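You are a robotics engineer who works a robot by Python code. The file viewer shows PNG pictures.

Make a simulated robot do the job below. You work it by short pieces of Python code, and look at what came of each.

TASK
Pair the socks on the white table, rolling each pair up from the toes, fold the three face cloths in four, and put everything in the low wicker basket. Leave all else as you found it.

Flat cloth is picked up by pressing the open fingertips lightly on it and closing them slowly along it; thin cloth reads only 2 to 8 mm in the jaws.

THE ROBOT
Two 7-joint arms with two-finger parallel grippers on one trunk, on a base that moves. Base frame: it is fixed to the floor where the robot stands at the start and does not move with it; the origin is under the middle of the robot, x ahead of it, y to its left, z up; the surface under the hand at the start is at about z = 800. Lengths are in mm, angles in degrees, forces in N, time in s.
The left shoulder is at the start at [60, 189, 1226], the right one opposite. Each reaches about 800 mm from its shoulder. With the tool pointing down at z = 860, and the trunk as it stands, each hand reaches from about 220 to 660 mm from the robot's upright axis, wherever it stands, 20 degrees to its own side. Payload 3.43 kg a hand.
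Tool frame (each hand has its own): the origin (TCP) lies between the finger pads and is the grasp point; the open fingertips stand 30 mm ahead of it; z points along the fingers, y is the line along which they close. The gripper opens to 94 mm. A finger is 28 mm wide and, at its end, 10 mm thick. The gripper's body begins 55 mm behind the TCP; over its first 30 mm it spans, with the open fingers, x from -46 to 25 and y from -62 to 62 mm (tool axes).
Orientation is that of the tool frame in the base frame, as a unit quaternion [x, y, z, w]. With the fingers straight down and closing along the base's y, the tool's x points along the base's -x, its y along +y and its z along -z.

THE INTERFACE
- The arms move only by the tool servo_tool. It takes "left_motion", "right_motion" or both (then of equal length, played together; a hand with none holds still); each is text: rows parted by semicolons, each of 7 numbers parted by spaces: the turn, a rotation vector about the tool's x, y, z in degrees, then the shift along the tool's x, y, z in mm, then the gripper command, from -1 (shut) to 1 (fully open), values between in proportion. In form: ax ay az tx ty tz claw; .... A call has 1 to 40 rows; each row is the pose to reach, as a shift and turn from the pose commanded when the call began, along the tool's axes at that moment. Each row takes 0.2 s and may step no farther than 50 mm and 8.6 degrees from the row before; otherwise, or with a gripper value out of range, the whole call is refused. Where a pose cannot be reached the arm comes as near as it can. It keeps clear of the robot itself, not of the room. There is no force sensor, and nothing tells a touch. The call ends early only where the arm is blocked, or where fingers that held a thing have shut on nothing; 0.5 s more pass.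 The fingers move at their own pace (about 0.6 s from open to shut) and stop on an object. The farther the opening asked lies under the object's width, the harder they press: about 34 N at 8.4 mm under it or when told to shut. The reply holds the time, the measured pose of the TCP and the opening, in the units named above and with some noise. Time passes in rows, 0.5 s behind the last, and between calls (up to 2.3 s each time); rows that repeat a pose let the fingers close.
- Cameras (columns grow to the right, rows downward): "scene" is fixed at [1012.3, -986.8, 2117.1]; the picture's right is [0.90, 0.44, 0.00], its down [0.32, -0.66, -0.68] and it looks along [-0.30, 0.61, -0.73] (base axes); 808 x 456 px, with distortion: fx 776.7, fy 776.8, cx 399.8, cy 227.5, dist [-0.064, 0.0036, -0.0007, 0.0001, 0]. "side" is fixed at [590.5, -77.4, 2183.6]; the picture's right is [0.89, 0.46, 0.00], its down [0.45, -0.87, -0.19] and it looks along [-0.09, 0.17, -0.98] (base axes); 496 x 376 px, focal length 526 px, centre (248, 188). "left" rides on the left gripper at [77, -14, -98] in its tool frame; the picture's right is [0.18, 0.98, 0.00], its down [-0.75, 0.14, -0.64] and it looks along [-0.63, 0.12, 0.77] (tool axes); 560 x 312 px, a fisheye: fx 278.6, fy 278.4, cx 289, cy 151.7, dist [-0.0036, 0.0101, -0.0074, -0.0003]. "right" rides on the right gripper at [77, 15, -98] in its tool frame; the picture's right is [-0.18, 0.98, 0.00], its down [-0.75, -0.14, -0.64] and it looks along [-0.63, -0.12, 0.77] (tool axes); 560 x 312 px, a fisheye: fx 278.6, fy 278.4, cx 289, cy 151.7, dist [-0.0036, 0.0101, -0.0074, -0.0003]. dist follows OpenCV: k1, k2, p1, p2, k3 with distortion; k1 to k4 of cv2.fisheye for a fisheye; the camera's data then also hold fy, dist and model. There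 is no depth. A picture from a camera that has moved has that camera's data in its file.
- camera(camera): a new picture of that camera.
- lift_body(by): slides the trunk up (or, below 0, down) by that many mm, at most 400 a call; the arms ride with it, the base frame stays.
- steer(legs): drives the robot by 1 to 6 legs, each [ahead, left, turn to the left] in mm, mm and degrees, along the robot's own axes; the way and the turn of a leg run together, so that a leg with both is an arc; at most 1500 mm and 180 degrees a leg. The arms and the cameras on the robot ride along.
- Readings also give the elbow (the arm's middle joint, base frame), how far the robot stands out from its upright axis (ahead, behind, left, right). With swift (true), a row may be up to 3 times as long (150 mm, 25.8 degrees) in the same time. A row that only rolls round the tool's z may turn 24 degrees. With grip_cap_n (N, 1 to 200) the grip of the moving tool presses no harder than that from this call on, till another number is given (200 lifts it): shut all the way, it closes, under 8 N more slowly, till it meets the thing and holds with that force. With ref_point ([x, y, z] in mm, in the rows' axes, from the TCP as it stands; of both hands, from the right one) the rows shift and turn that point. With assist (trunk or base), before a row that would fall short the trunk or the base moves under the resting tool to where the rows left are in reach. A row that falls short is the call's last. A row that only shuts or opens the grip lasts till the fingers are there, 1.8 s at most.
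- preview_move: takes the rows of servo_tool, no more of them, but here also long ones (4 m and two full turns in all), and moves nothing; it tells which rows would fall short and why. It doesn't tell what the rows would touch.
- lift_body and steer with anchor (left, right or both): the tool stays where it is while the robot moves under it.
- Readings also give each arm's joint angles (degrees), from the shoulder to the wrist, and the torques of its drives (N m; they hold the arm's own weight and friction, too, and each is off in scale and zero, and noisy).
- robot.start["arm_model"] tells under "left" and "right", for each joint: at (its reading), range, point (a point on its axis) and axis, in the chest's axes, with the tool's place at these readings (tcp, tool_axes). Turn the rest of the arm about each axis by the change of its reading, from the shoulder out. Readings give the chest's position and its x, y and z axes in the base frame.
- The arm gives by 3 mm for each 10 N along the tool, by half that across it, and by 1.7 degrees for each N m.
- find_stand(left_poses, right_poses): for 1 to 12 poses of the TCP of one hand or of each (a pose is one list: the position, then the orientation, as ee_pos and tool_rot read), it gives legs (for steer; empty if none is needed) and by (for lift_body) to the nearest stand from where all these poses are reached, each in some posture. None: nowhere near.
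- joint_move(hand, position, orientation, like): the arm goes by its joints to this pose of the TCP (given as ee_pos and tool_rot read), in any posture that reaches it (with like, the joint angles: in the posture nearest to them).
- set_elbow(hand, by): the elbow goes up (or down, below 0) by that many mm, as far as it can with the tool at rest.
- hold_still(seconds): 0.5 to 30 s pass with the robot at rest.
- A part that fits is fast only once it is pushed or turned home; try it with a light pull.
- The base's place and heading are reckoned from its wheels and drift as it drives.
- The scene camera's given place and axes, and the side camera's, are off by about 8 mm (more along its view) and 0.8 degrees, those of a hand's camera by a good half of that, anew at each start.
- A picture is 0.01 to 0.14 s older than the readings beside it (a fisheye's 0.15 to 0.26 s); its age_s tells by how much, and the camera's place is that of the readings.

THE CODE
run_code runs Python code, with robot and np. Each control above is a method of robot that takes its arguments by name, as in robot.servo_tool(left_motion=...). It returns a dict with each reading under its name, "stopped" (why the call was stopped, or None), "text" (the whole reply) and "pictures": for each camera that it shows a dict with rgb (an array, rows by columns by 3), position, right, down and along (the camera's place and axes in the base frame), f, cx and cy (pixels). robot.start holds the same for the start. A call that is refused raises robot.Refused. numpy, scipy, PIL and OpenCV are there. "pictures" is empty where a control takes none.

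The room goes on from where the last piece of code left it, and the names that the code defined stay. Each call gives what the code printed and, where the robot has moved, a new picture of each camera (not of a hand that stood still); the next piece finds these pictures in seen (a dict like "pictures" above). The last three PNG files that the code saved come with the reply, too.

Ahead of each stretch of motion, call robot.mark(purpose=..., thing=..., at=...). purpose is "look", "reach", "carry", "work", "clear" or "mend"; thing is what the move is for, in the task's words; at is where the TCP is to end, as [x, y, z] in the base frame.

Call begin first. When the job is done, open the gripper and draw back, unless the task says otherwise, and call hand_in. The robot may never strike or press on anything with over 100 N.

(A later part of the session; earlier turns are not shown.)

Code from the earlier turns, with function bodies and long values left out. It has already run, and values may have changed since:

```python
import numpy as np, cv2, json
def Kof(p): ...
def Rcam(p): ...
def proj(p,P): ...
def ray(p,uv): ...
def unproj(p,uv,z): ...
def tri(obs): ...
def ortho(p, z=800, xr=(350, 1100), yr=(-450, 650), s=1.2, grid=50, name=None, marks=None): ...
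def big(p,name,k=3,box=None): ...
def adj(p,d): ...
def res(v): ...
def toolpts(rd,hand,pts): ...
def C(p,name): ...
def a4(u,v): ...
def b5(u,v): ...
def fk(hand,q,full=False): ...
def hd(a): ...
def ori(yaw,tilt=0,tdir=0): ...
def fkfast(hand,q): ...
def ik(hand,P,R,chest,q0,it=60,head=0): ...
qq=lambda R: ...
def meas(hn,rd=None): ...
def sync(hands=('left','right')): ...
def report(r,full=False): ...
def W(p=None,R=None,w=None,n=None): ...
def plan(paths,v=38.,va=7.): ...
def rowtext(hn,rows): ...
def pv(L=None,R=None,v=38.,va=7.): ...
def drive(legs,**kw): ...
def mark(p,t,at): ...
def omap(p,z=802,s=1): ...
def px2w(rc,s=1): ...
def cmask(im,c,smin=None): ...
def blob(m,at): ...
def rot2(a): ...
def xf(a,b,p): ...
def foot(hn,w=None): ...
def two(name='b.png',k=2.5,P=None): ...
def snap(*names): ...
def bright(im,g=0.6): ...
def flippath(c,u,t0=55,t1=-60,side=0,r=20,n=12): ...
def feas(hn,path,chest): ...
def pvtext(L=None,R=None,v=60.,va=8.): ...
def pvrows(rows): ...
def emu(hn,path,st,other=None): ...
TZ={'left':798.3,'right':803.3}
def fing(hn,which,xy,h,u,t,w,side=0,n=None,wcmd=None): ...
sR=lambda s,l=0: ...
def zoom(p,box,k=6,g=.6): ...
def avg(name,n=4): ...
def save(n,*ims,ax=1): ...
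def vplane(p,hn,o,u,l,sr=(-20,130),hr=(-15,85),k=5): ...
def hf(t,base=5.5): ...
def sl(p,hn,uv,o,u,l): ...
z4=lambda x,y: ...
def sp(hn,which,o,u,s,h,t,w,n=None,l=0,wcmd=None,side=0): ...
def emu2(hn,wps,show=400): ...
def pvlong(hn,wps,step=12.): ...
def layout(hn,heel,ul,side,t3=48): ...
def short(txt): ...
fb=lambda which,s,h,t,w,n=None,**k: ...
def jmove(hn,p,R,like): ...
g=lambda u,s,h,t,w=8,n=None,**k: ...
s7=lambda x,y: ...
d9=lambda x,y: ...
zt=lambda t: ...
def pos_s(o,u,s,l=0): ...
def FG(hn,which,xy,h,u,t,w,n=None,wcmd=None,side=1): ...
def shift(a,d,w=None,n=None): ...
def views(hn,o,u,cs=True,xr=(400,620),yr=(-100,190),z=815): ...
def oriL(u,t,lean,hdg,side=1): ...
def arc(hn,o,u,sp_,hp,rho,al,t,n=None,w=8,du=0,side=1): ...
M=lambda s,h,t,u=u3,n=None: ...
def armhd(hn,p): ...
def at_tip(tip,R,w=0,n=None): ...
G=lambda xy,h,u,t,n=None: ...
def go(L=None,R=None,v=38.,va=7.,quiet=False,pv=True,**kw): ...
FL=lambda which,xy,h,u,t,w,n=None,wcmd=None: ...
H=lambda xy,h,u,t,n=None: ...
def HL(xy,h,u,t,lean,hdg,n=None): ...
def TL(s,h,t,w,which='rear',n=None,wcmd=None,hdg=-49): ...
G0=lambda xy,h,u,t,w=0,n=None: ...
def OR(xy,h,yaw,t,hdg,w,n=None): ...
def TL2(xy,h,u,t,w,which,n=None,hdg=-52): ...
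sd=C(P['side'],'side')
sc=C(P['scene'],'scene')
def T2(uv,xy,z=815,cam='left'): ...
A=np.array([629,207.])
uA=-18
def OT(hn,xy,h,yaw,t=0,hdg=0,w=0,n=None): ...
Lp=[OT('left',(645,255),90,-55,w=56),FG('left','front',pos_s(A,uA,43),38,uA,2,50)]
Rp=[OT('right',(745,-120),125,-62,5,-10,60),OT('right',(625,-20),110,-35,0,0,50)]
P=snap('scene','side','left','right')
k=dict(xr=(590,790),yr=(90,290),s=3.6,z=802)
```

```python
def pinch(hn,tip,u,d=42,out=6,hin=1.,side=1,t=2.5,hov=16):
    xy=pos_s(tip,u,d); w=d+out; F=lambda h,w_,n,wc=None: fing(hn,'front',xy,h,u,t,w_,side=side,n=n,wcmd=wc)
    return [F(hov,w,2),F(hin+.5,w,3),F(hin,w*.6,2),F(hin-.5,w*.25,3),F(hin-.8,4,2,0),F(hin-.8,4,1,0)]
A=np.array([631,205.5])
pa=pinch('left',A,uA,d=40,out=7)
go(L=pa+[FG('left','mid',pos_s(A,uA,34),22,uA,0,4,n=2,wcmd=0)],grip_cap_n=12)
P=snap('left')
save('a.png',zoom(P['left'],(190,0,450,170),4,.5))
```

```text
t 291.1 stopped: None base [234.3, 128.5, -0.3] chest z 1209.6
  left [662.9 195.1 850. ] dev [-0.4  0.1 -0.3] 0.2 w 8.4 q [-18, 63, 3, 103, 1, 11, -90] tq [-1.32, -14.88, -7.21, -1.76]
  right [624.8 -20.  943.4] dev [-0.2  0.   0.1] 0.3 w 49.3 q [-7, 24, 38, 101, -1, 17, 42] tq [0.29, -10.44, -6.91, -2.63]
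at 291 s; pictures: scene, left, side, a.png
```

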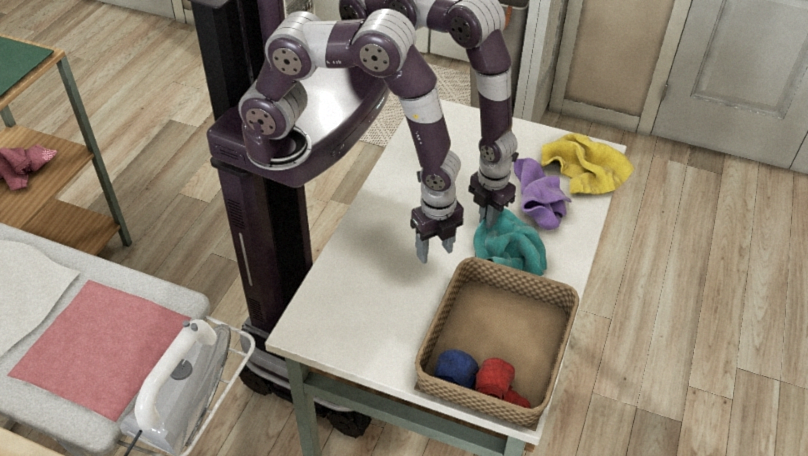

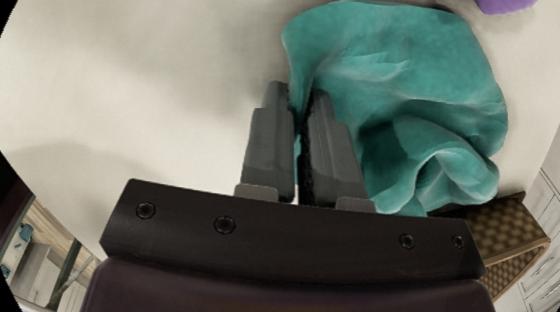

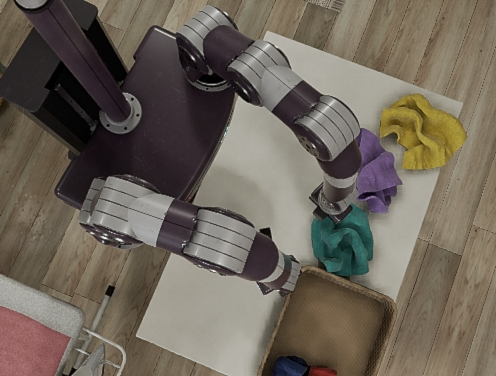

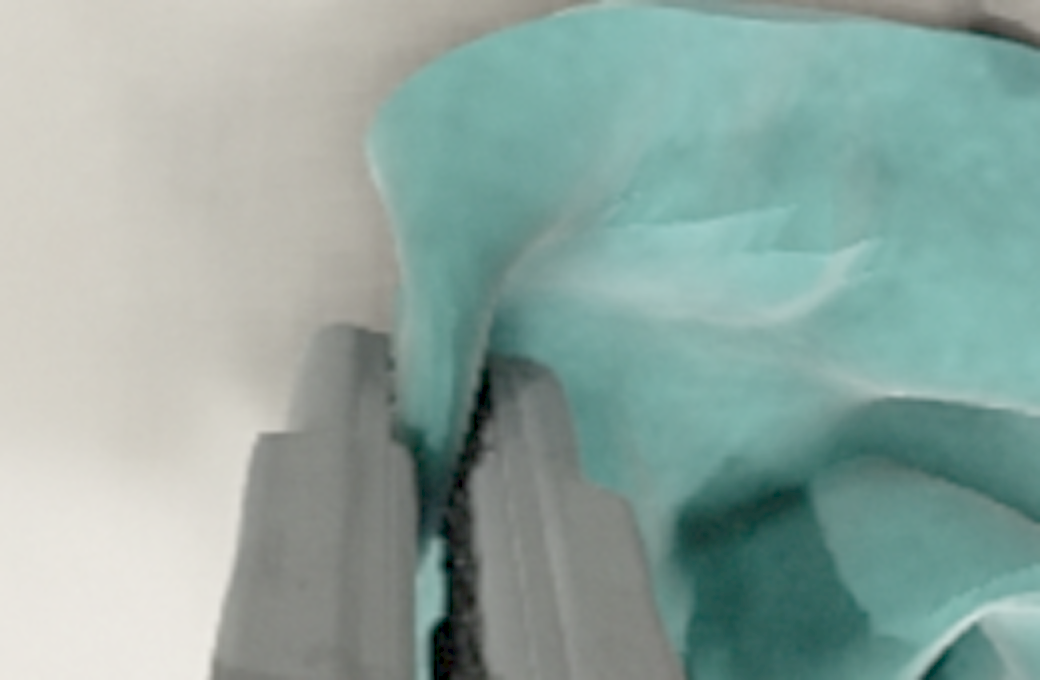

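```python
GL=lambda xy,h,u,t=0,n=None: FG('left','mid',xy,h,u,t,6,n,wcmd=0)
GR=lambda xy,h,u,t=0,n=None: FG('right','mid',xy,h,u,t,6,n,wcmd=0)
Lp=[GL((610,232),34,-24,n=2),GL((545,282),30,-32,n=3)]
Rp=[OT('right',(612,0),95,-30,0,0,50),OT('right',(598,25),80,-25,0,0,50)]
mark('work','teal face cloth',Lp[-1]['p'])
go(L=Lp,R=Rp)
P=snap('scene','side','left','right')
k=dict(xr=(500,790),yr=(20,340),s=2.6,z=804)
save('a.png',bright(ortho(P['left'],**k),.5),bright(ortho(C(P['side'],'side'),**k),.5))
save('b.png',zoom(P['scene'],(410,160,560,290),6,.45),zoom(P['right'],(280,0,560,200),3.5,.5))
```

```text
t 292.7 stopped: None base [234.3, 128.5, -0.3] chest z 1209.7
  left [545.2 282.5 858.1] dev [ 0.2  0.5 -0.2] 0.2 w 5.2 q [-8, 52, 16, 126, 0, -14, -114] tq [-2.1, -12.01, -4.23, 0.21]
  right [598.4  26.1 912.8] dev [ 0.4  1.1 -0.5] 0.4 w 49.3 q [-16, 26, 42, 101, -2, 11, 42] tq [0.88, -11.37, -6.84, -1.83]
at 293 s; pictures: scene, right, left, side, a.png, b.png
```

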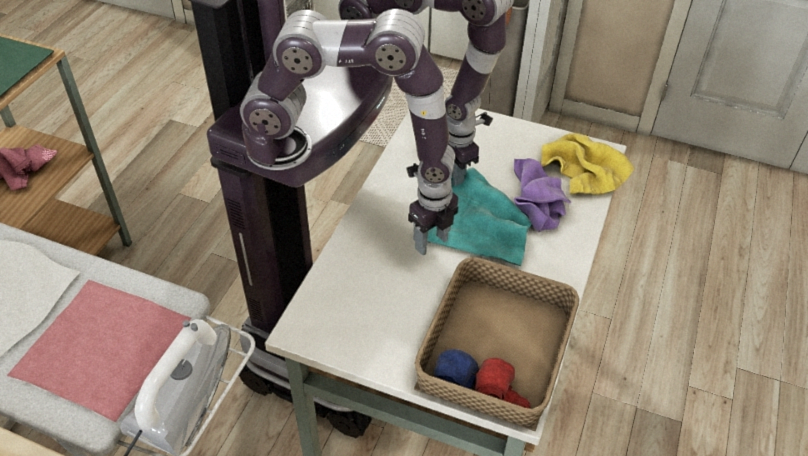

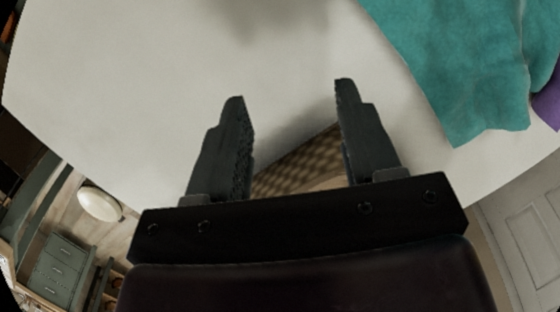

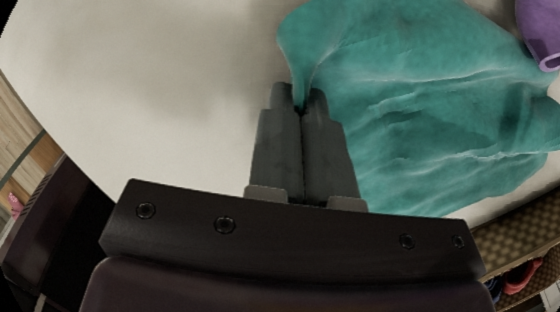

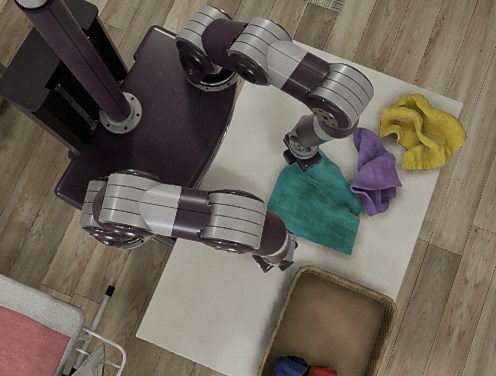

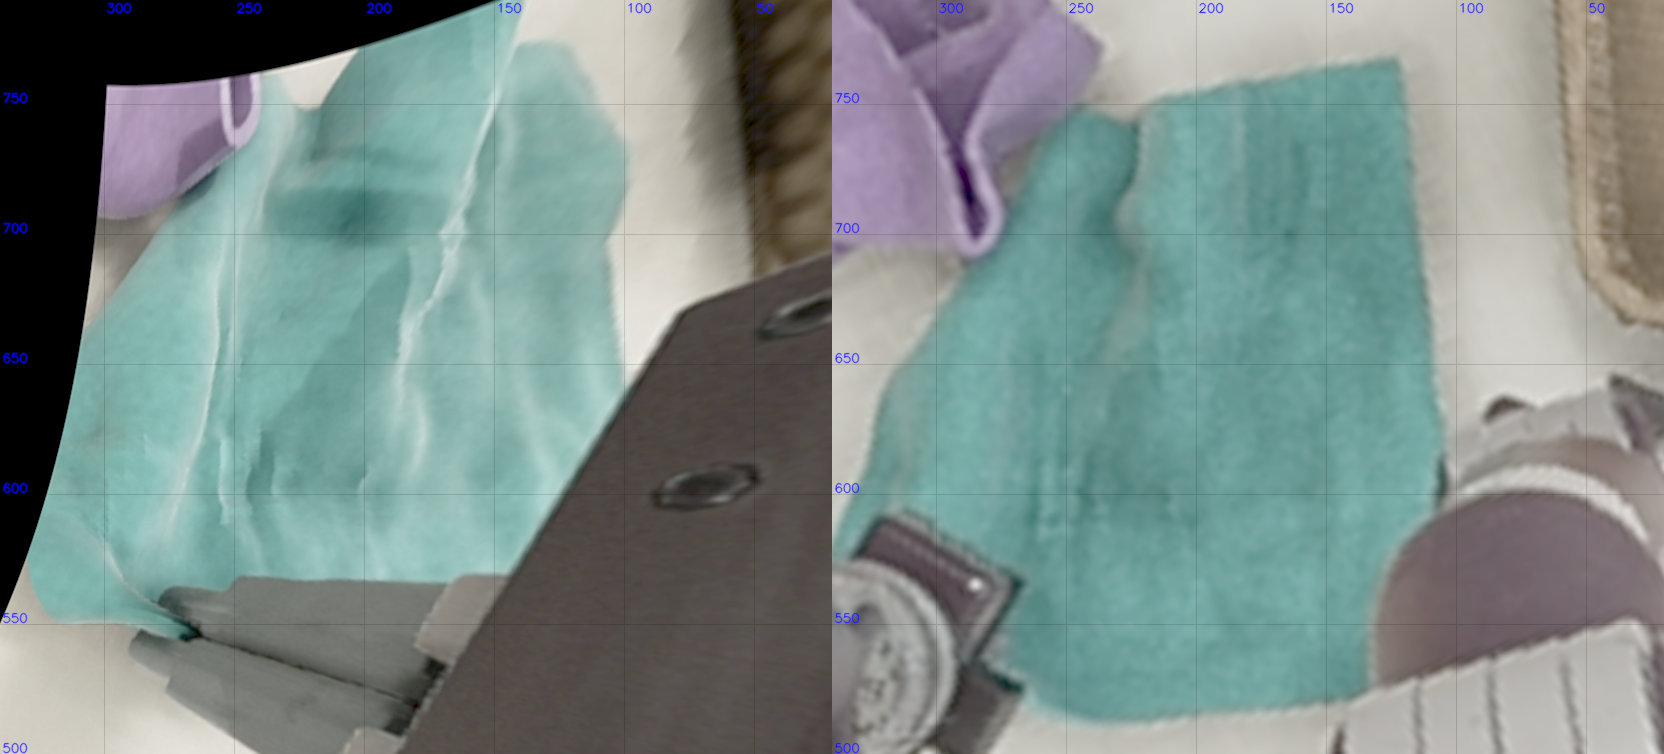

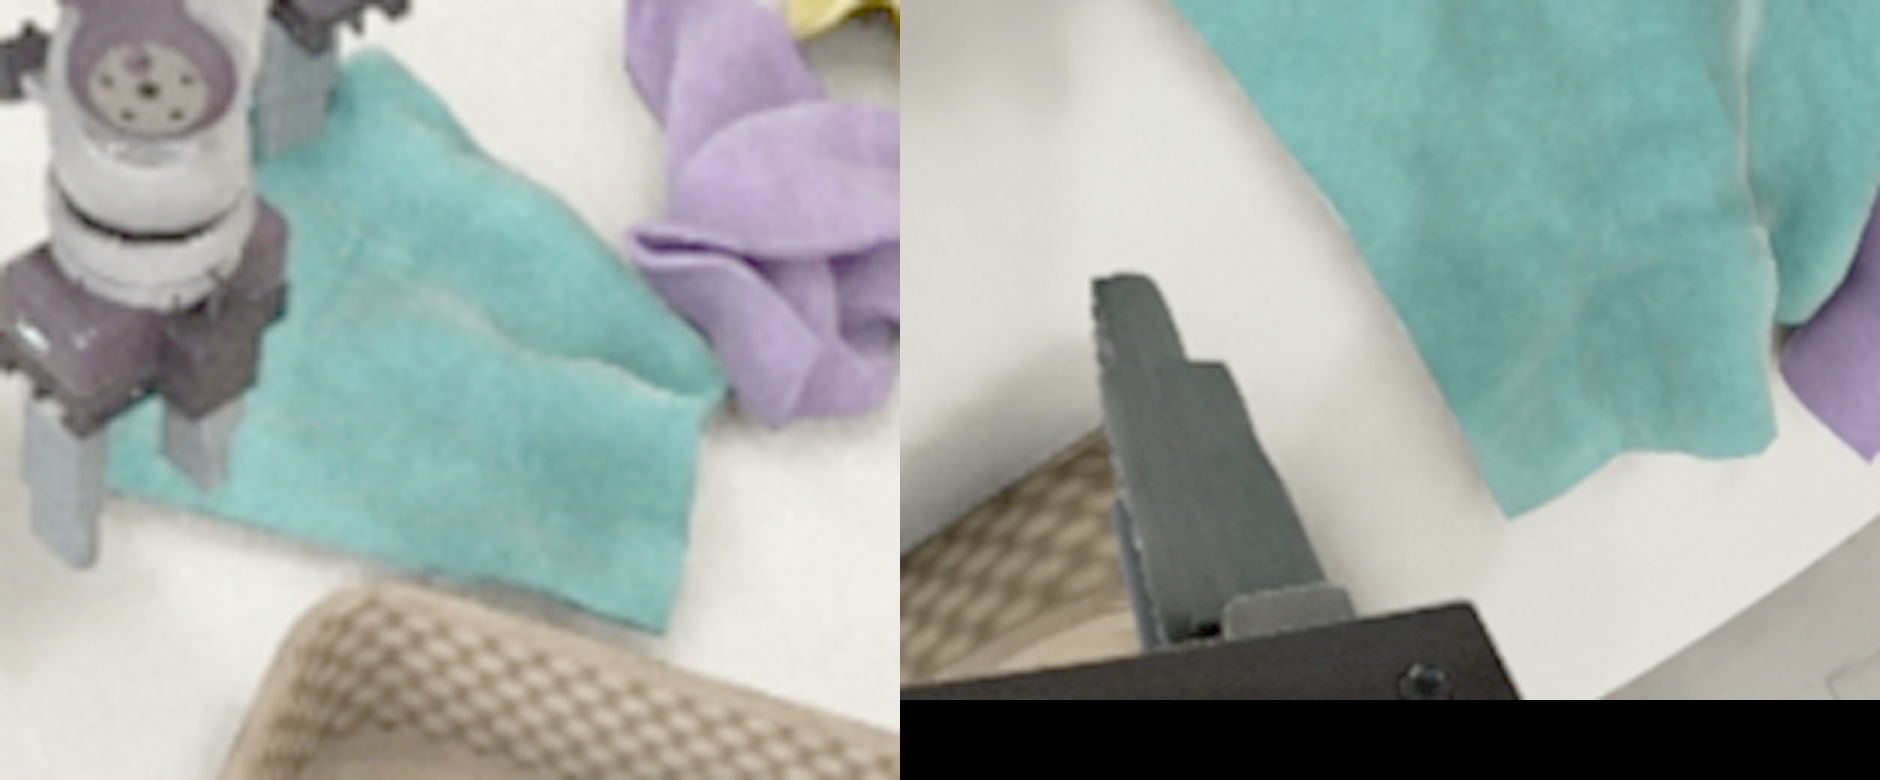

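```python
B=np.array([527,96.]); uB=50
Rp=[FG('right','front',pos_s(B,uB,42),36,uB,2,50,n=3)]
mark('reach','teal face cloth',Rp[-1]['p'])
go(R=Rp)
P=snap('scene','side','left','right')
k=dict(xr=(480,640),yr=(40,200),s=4.4,z=806)
save('a.png',zoom(P['right'],(130,0,450,170),3.2,.5),bright(ortho(P['right'],marks=foot('right'),**k),.5))
k=dict(xr=(480,790),yr=(40,360),s=2.4,z=802)
save('b.png',bright(ortho(C(P['scene'],'scene'),**k),.5),bright(ortho(C(P['side'],'side'),**k),.5))
```

```text
t 294.3 stopped: None base [234.3, 128.5, -0.3] chest z 1209.7
  left [545.5 282.4 858. ] dev [ 0.5  0.4 -0.3] 0.2 w 5.2 q [-8, 52, 16, 126, 0, -14, -113] tq [-1.51, -12.18, -4.85, 0.37]
  right [538.3 108.  868.1] dev [ 1.  -0.2 -0.3] 0.2 w 49.3 q [-34, 28, 53, 96, 20, 2, 54] tq [0.98, -10.64, -6.29, -1.68]
at 294 s; pictures: scene, right, side, a.png, b.png
```

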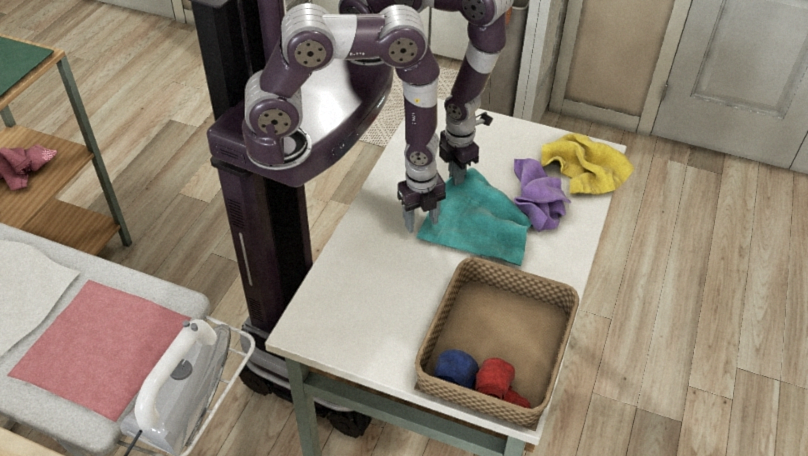

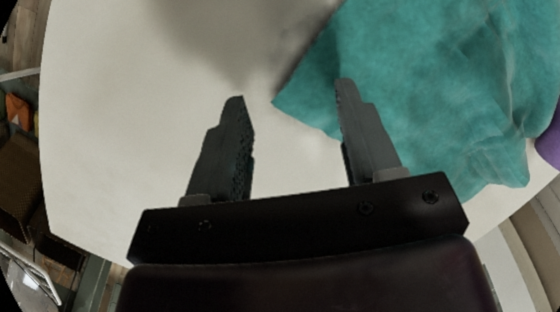

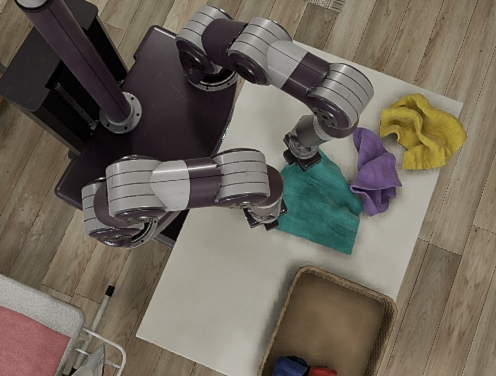

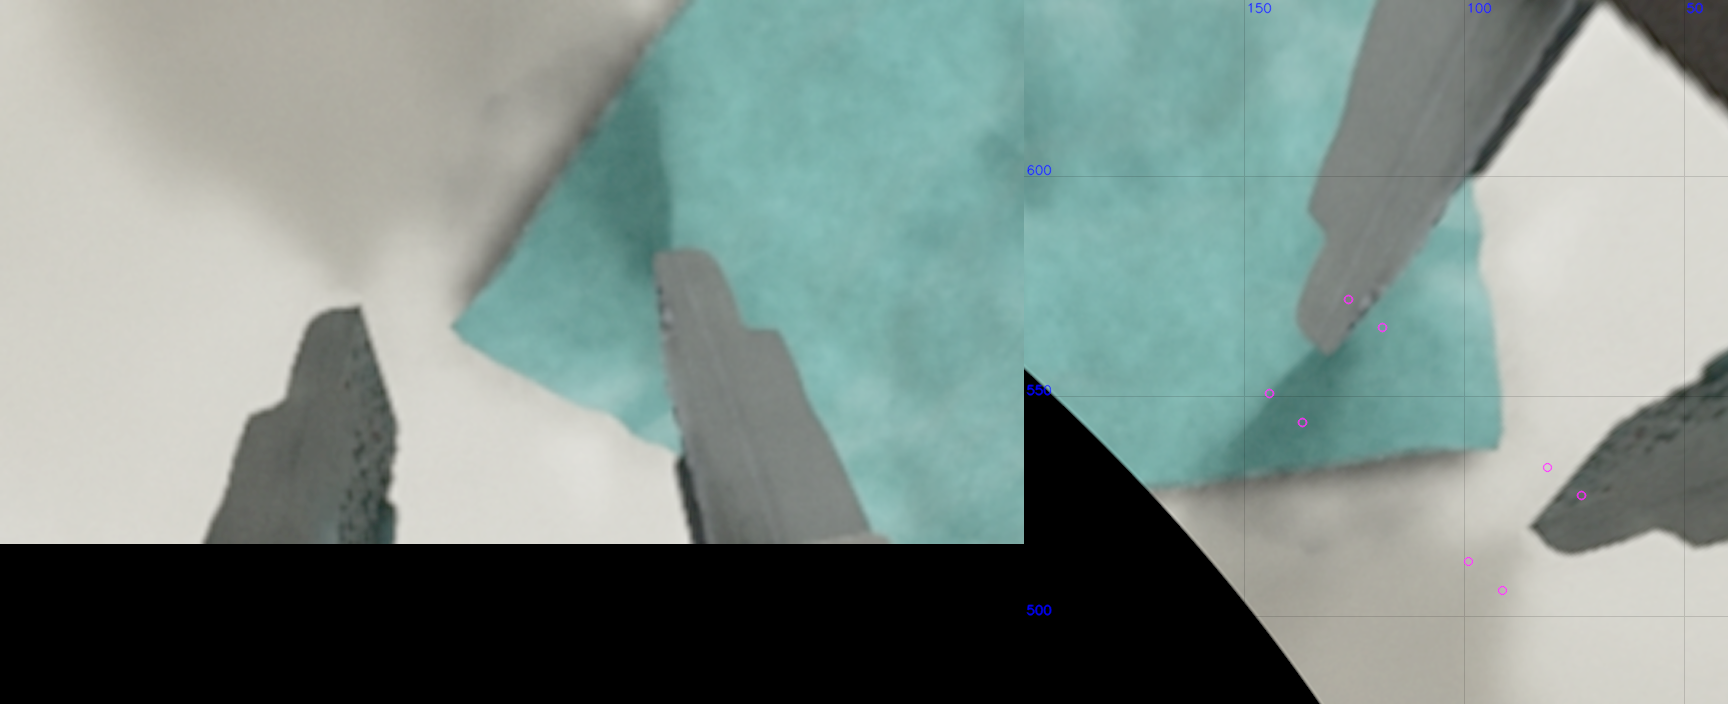

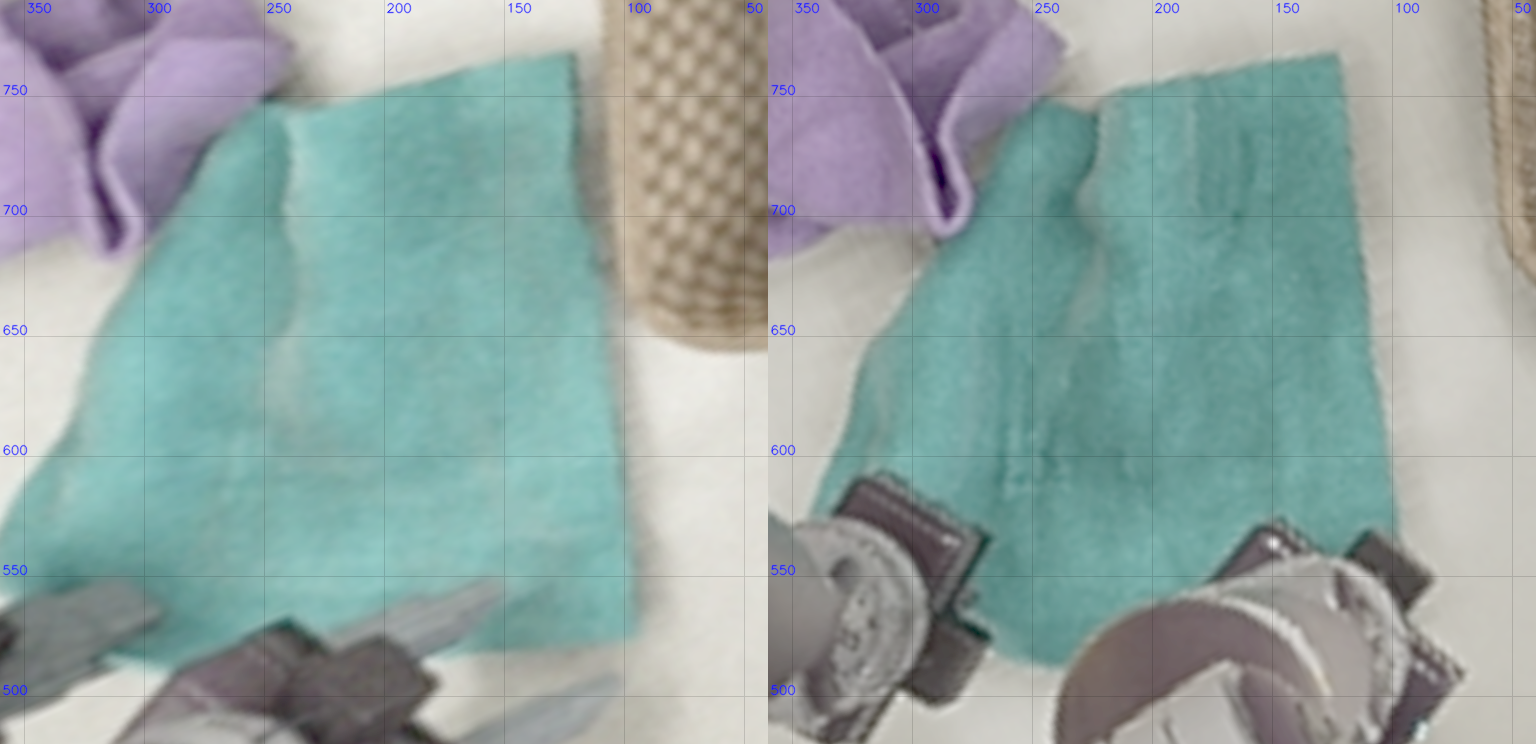

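```python
B=np.array([538,92.]); uB=51
pb=pinch('right',B,uB,d=40,out=6)
f0=pos_s((545,282),-32,3)
Lp=[FG('left','front',f0,34,-32,0,60,n=2),FG('left','front',f0,62,-36,0,62,n=3),FG('left','front',(538,305),52,-42,0,56,n=2)]
mark('reach','teal face cloth',pb[-1]['p'])
go(L=Lp,R=pb,grip_cap_n=12)
P=snap('scene','side','left','right')
k=dict(xr=(470,630),yr=(220,380),s=4.4,z=802)
save('a.png',zoom(P['left'],(130,0,450,170),3.2,.5),bright(ortho(P['left'],marks=foot('left'),**k),.5))
save('b.png',zoom(P['right'],(190,0,450,170),3.2,.5),zoom(P['scene'],(400,140,540,270),6,.45))
```

```text
t 299.2 stopped: None base [234.3, 128.5, -0.3] chest z 1209.8
  left [517.3 323.9 880.4] dev [0.1 0.2 0.1] 0.2 w 56.3 q [1, 46, 19, 133, 0, -19, -133] tq [-1.61, -11.75, -4.47, 0.9]
  right [562.7 122.6 835.6] dev [1.6 2.1 2.2] 0.3 w 4.6 q [-33, 36, 52, 86, 19, 3, 53] tq [0.05, -7.78, -4.15, -0.17]
at 299 s; pictures: scene, right, left, side, a.png, b.png
```

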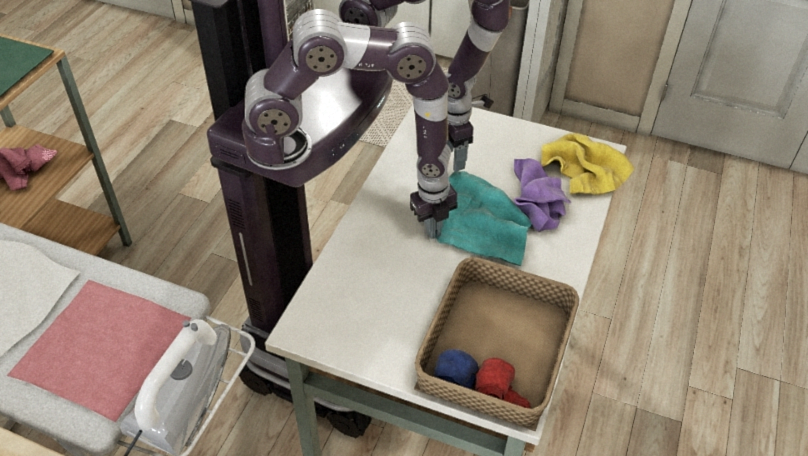

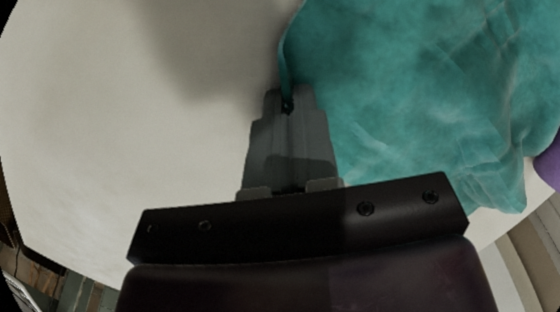

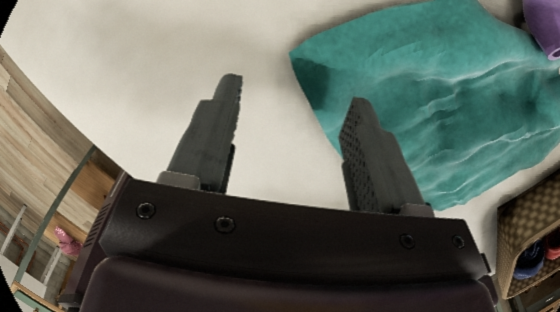

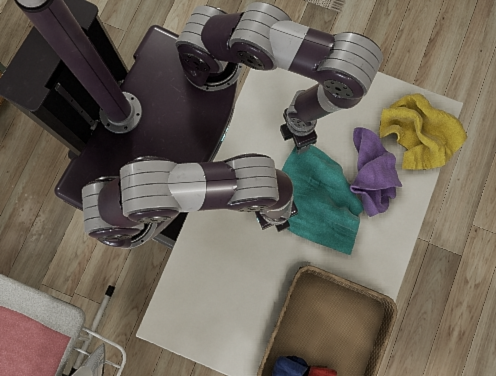

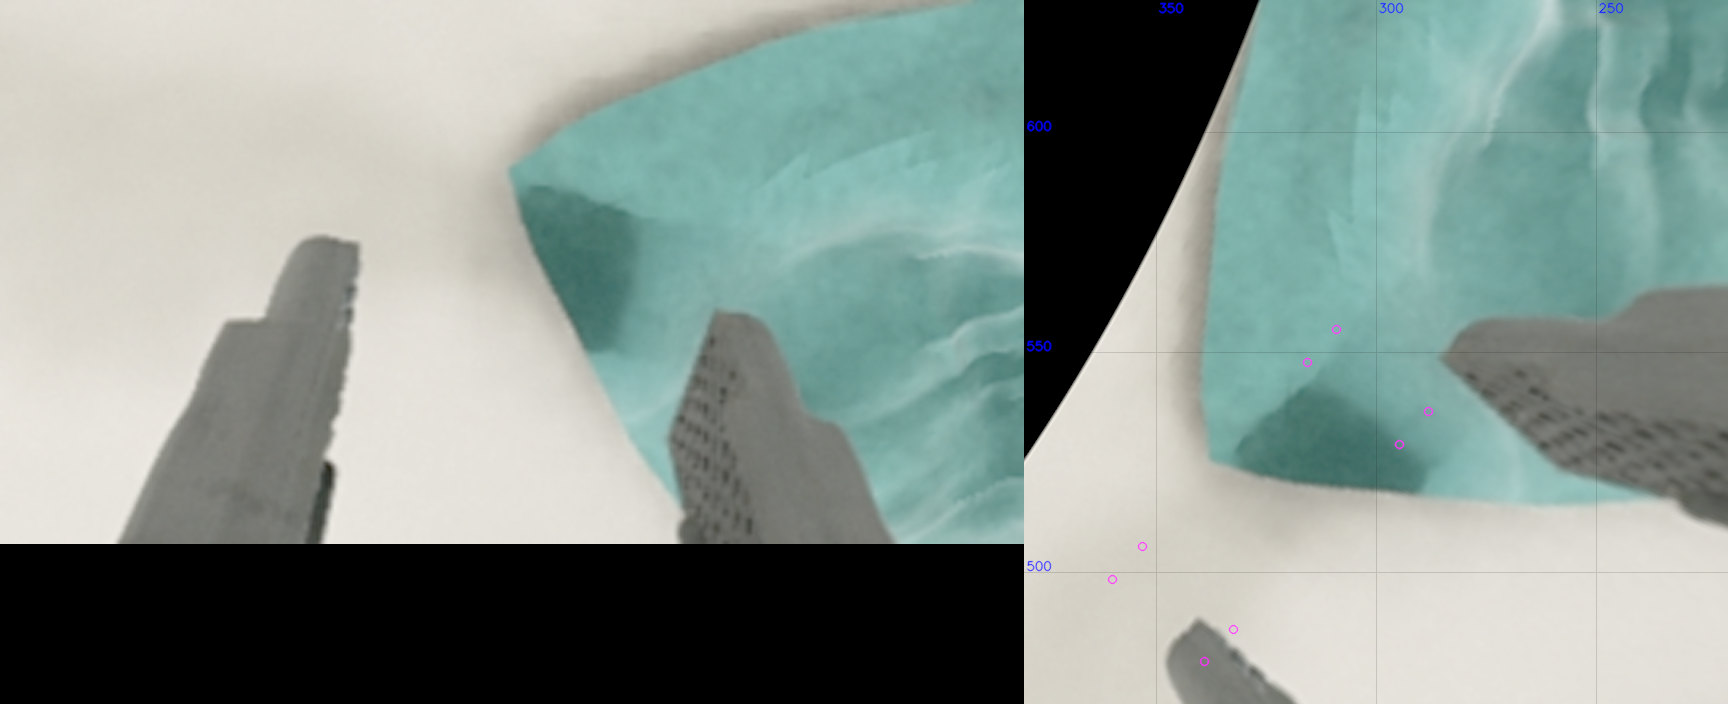

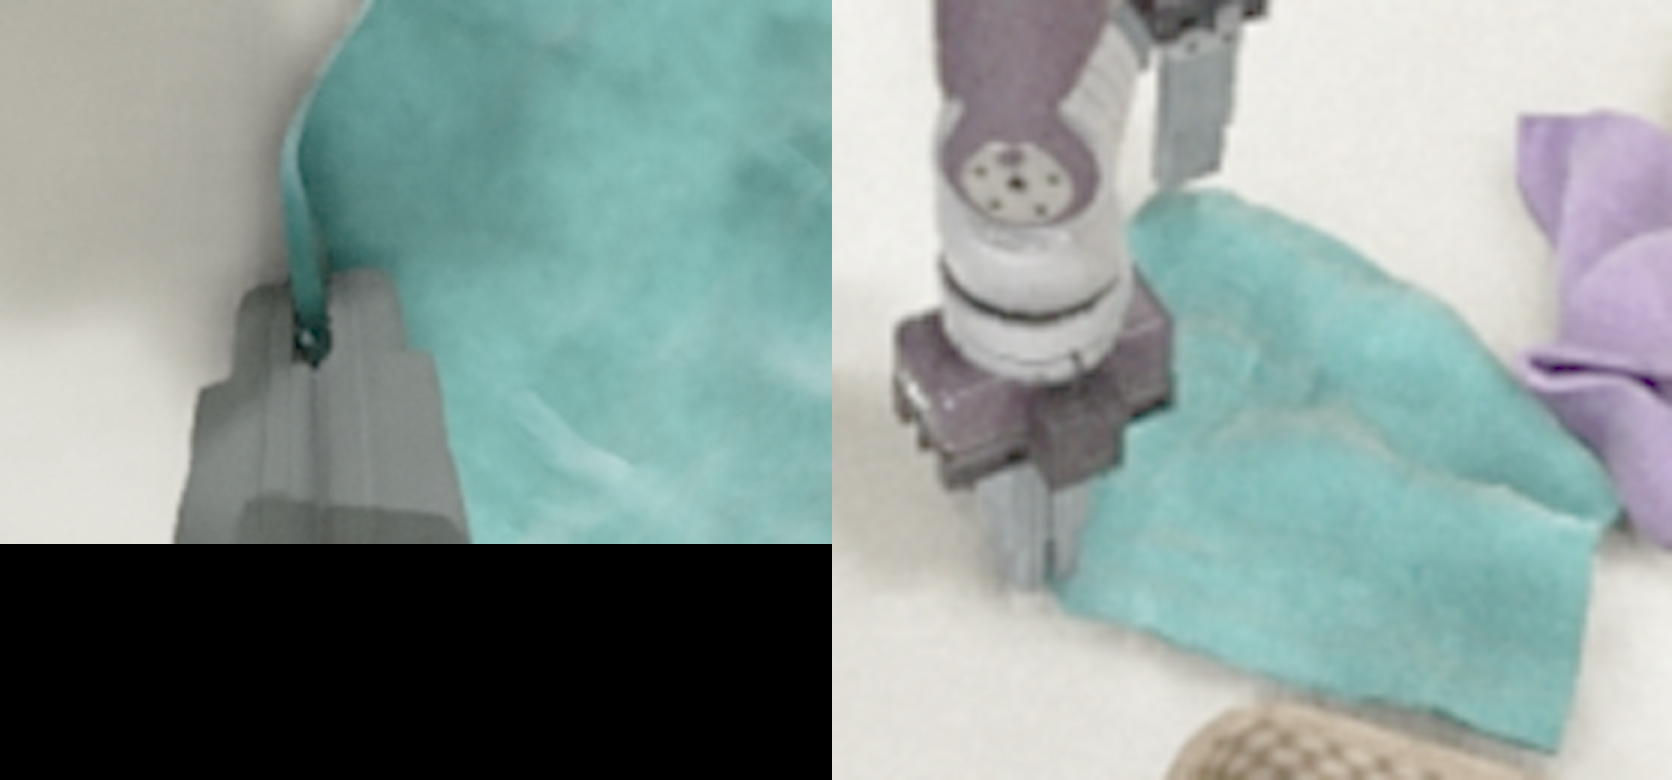

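```python
print('right tips by scene cam',unproj(C(P['scene'],'scene'),[(435,237.8)],801))
A=np.array([524,339.]); uA=-47
pa=pinch('left',A,uA,d=40,out=6,hin=1.8)
mark('reach','teal face cloth',pa[-1]['p'])
go(L=pa,grip_cap_n=12)
OFF=np.array([10.,-3.])
def BH(x,yc,h,span,n=None,uL=-45,uR=45,dx=0):
    return GL((x+dx,yc+span/2),h,uL,n=n),GR(np.array([x-dx,yc-span/2])+OFF,h,uR,n=n)
def both(lst,**kw): return go(L=[a for a,b in lst],R=[b for a,b in lst],**kw)
def pvb(lst,**kw): return pvtext(L=[a for a,b in lst],R=[b for a,b in lst],**kw)
up=[BH(553,216,45,184,n=2),BH(560,205,140,184),BH(545,194,215,184),BH(522,192,238,184,n=2)]
print(pvb(up+[BH(565,192,215,184),BH(620,192,170,184),BH(677,192,110,184),BH(635,192,92,184),BH(595,192,52,184),BH(573,192,14,184)],v=38,va=7))
mark('work','teal face cloth',up[-1][0]['p'])
both(up)
P=snap('scene','side','left','right')
save('a.png',zoom(P['scene'],(380,60,540,260),4.5,.5),zoom(P['side'],(230,90,400,280),4.7,.5))
```

```text
right tips by scene cam [[564.37874159 112.29839447 801.        ]]
t 303.1 stopped: None base [234.3, 128.5, -0.3] chest z 1210.1
  left [550.  312.1 831.5] dev [ 1.  -0.1  2.3] 0.5 w 4.9 q [0, 56, 19, 122, -6, -19, -131] tq [-1.0, -9.2, -3.01, 1.0]
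  right [562.4 122.4 835.6] dev [1.3 1.9 2.2] 0.3 w 4.6 q [-33, 36, 52, 86, 19, 3, 53] tq [0.49, -8.59, -4.23, -0.26]
(23 rows) every row is in reach
t 306.1 stopped: None base [234.3, 128.5, -0.3] chest z 1207.9
  left [ 521.8  284.6 1066.2] dev [-0.2  0.6 -0.1] 0.1 w 5.2 q [-9, 2, 17, 138, 0, 24, -126] tq [-1.94, -6.6, -5.44, -2.79]
  right [ 531.3   97.4 1070.4] dev [-0.7  0.4 -0.9] 0.3 w 4.3 q [-33, 16, 2, 134, 0, 27, 77] tq [0.34, -8.24, -5.64, -2.88]
at 307 s; pictures: scene, right, left, side, a.png
```

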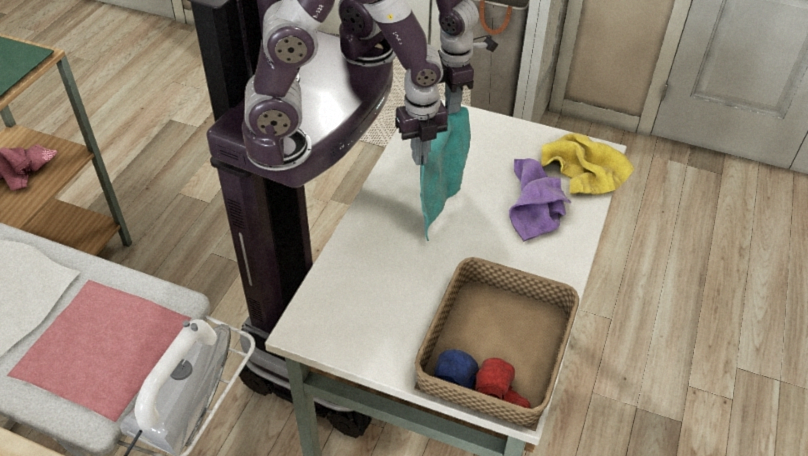

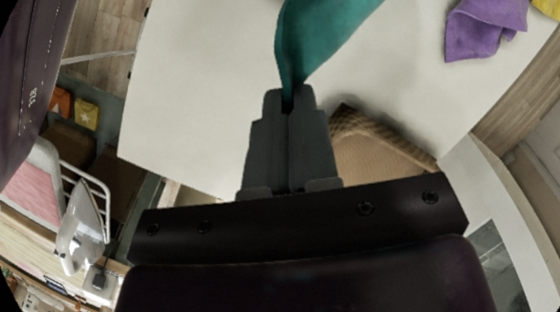

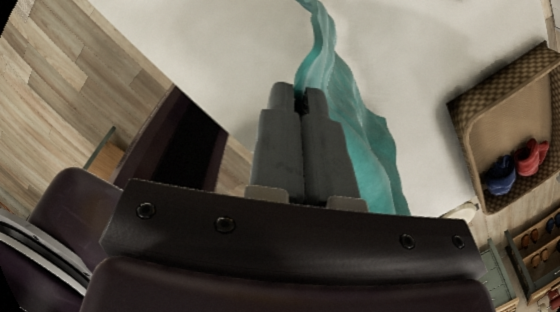

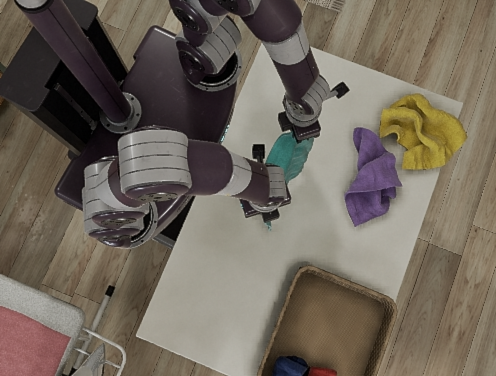

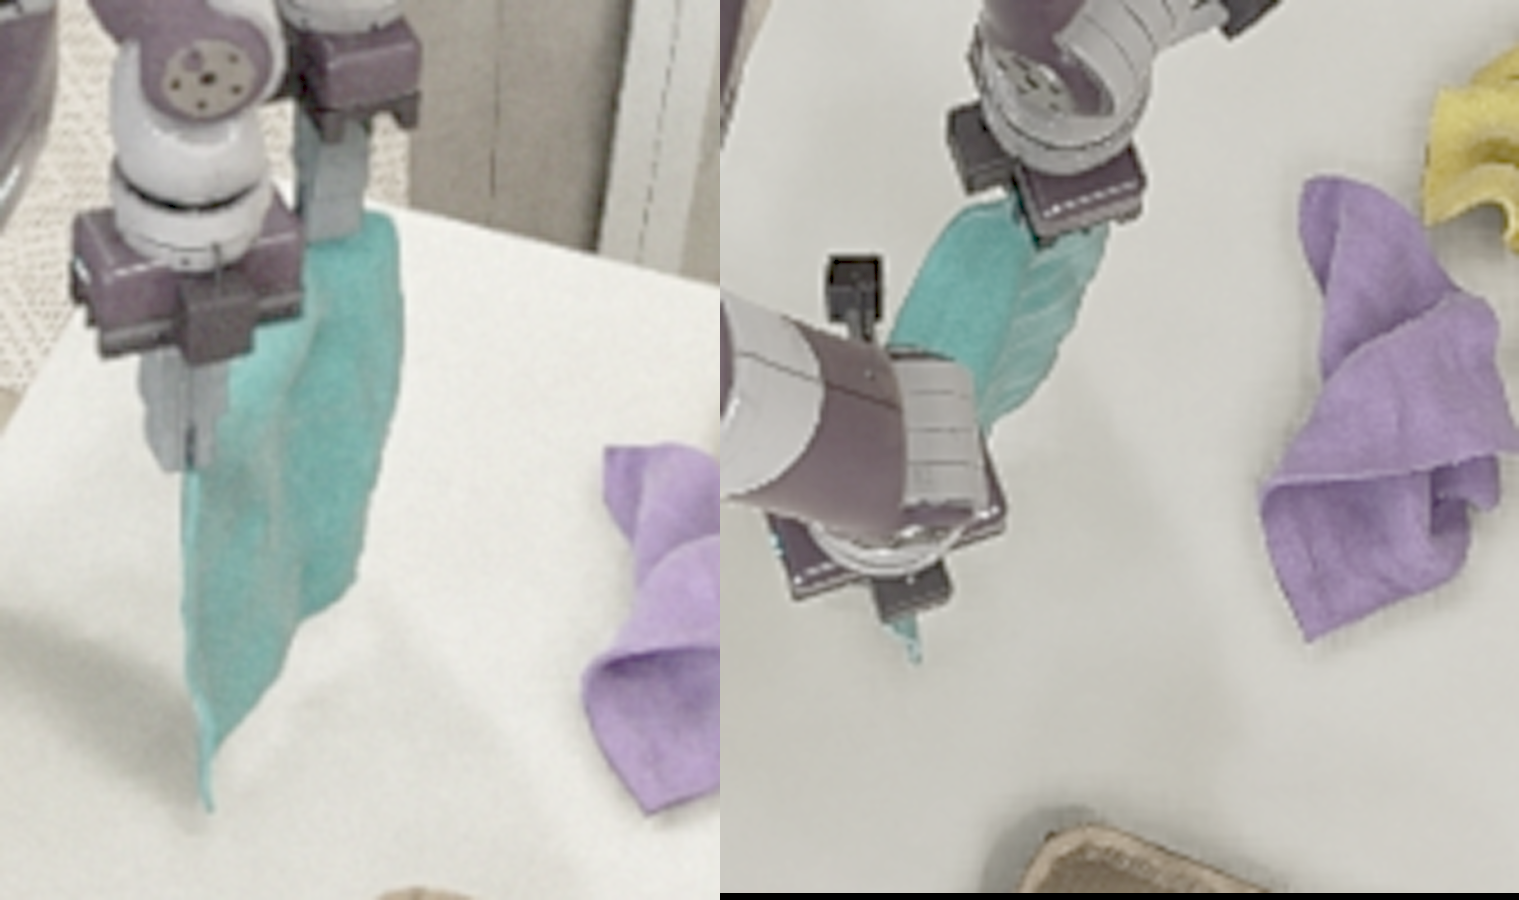

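```python
P={n:avg(n,3) for n in('scene','side','left','right')}
sd=C(P['side'],'side'); sc=C(P['scene'],'scene')
save('a.png',zoom(P['scene'],(405,150,485,250),9,.5),zoom(P['side'],(250,130,330,240),8,.5))
save('b.png',zoom(P['left'],(260,0,430,220),4,.5),zoom(P['right'],(240,0,410,120),4,.5))
print(tri([(sc,(426.2,239.5)),(sd,(271,230))]))
```

```text
(array([557. ,  85.1, 818.5]), [2.5, 2.5])
at 308 s; pictures: a.png, b.png
```

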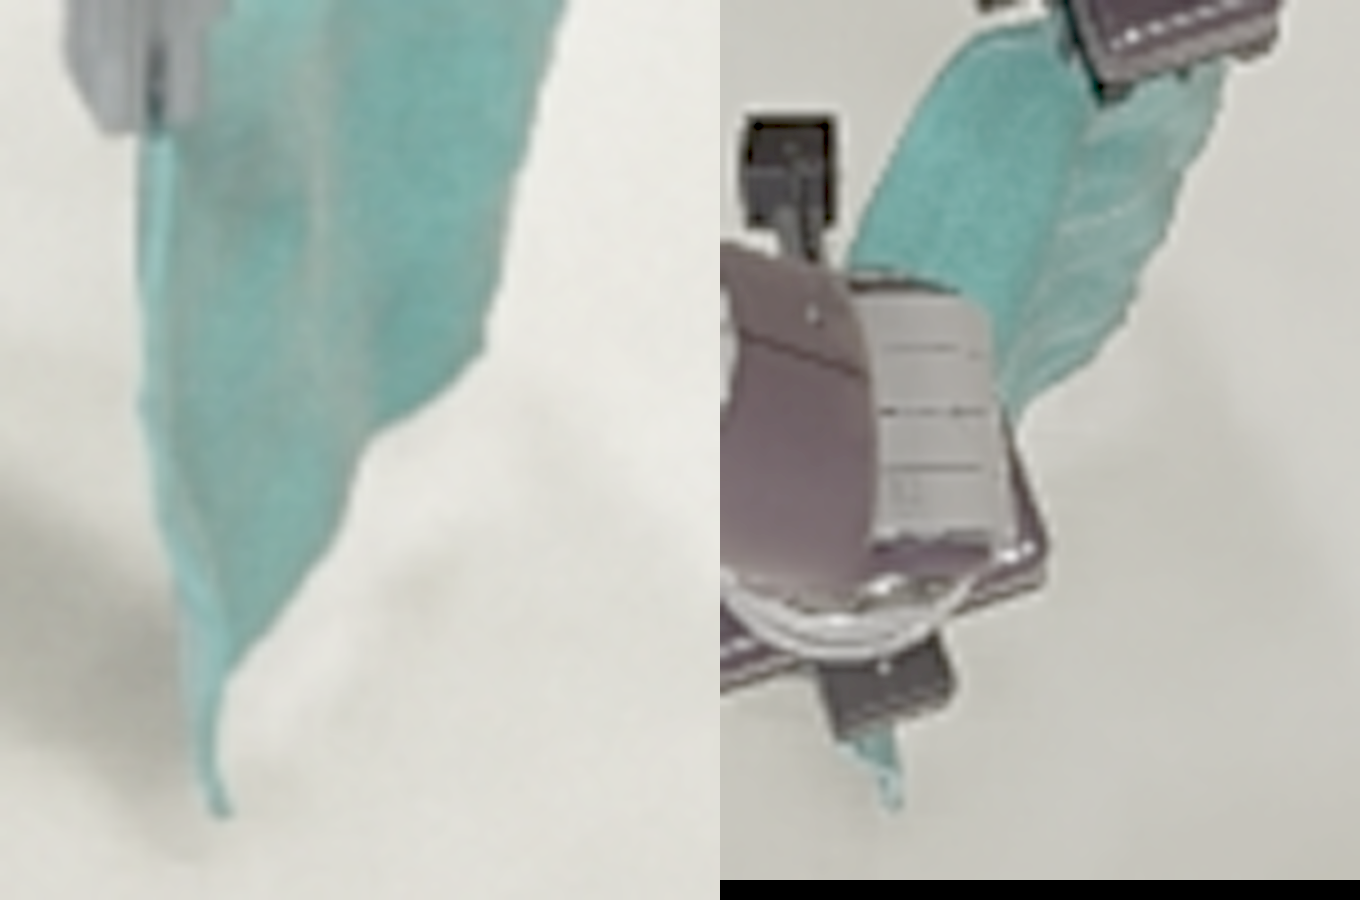

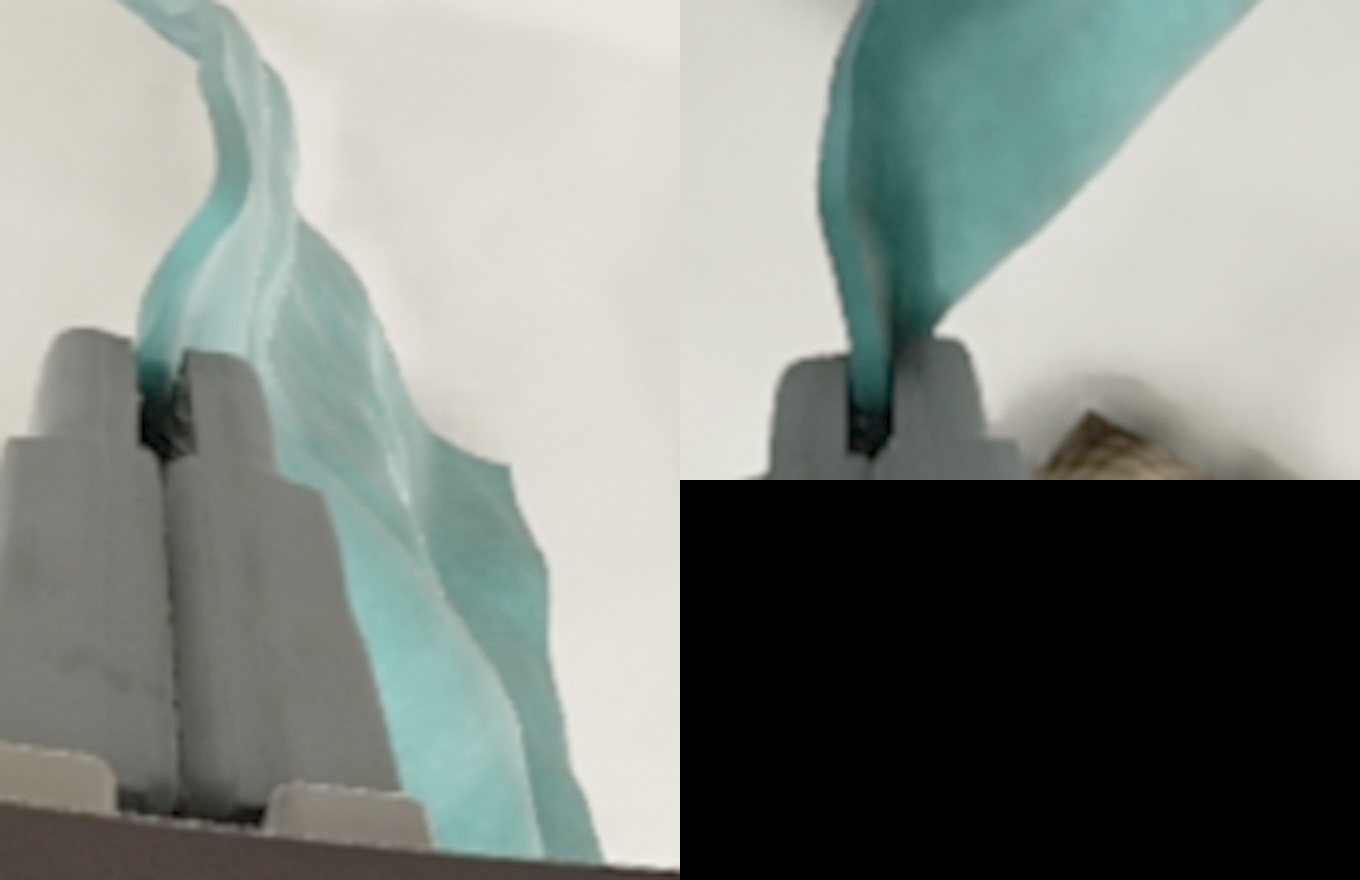

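```python
OFF=np.array([8.,-1.])
ly=[BH(497,185,234,184,n=2),BH(500,183,218,184,n=2),BH(542,182,213,185,n=2),BH(585,182,194,186,n=2),BH(628,182,154,186,n=2),BH(660,182,114,186,n=2)]
mark('work','teal face cloth',ly[-1][0]['p'])
both(ly)
P=snap('scene','side','left','right')
k=dict(xr=(480,720),yr=(30,340),s=2.7,z=801)
save('a.png',bright(ortho(P['left'],**k),.5),bright(ortho(C(P['scene'],'scene'),**k),.5))
save('b.png',zoom(P['scene'],(390,110,540,270),5,.5),zoom(P['side'],(240,110,400,270),5,.5))
```

```text
t 311.6 stopped: None base [234.3, 128.5, -0.3] chest z 1206.9
  left [660.7 275.4 942.3] dev [0.7 0.4 0. ] 0.3 w 5.2 q [-7, 35, 23, 102, 0, 20, -128] tq [-1.99, -12.84, -7.95, -3.0]
  right [668.9  88.  947. ] dev [ 0.9  0.  -0.3] 0.3 w 4.3 q [-21, 47, 4, 105, 0, 23, 66] tq [0.63, -14.34, -7.2, -2.9]
at 312 s; pictures: scene, right, left, side, a.png, b.png
```

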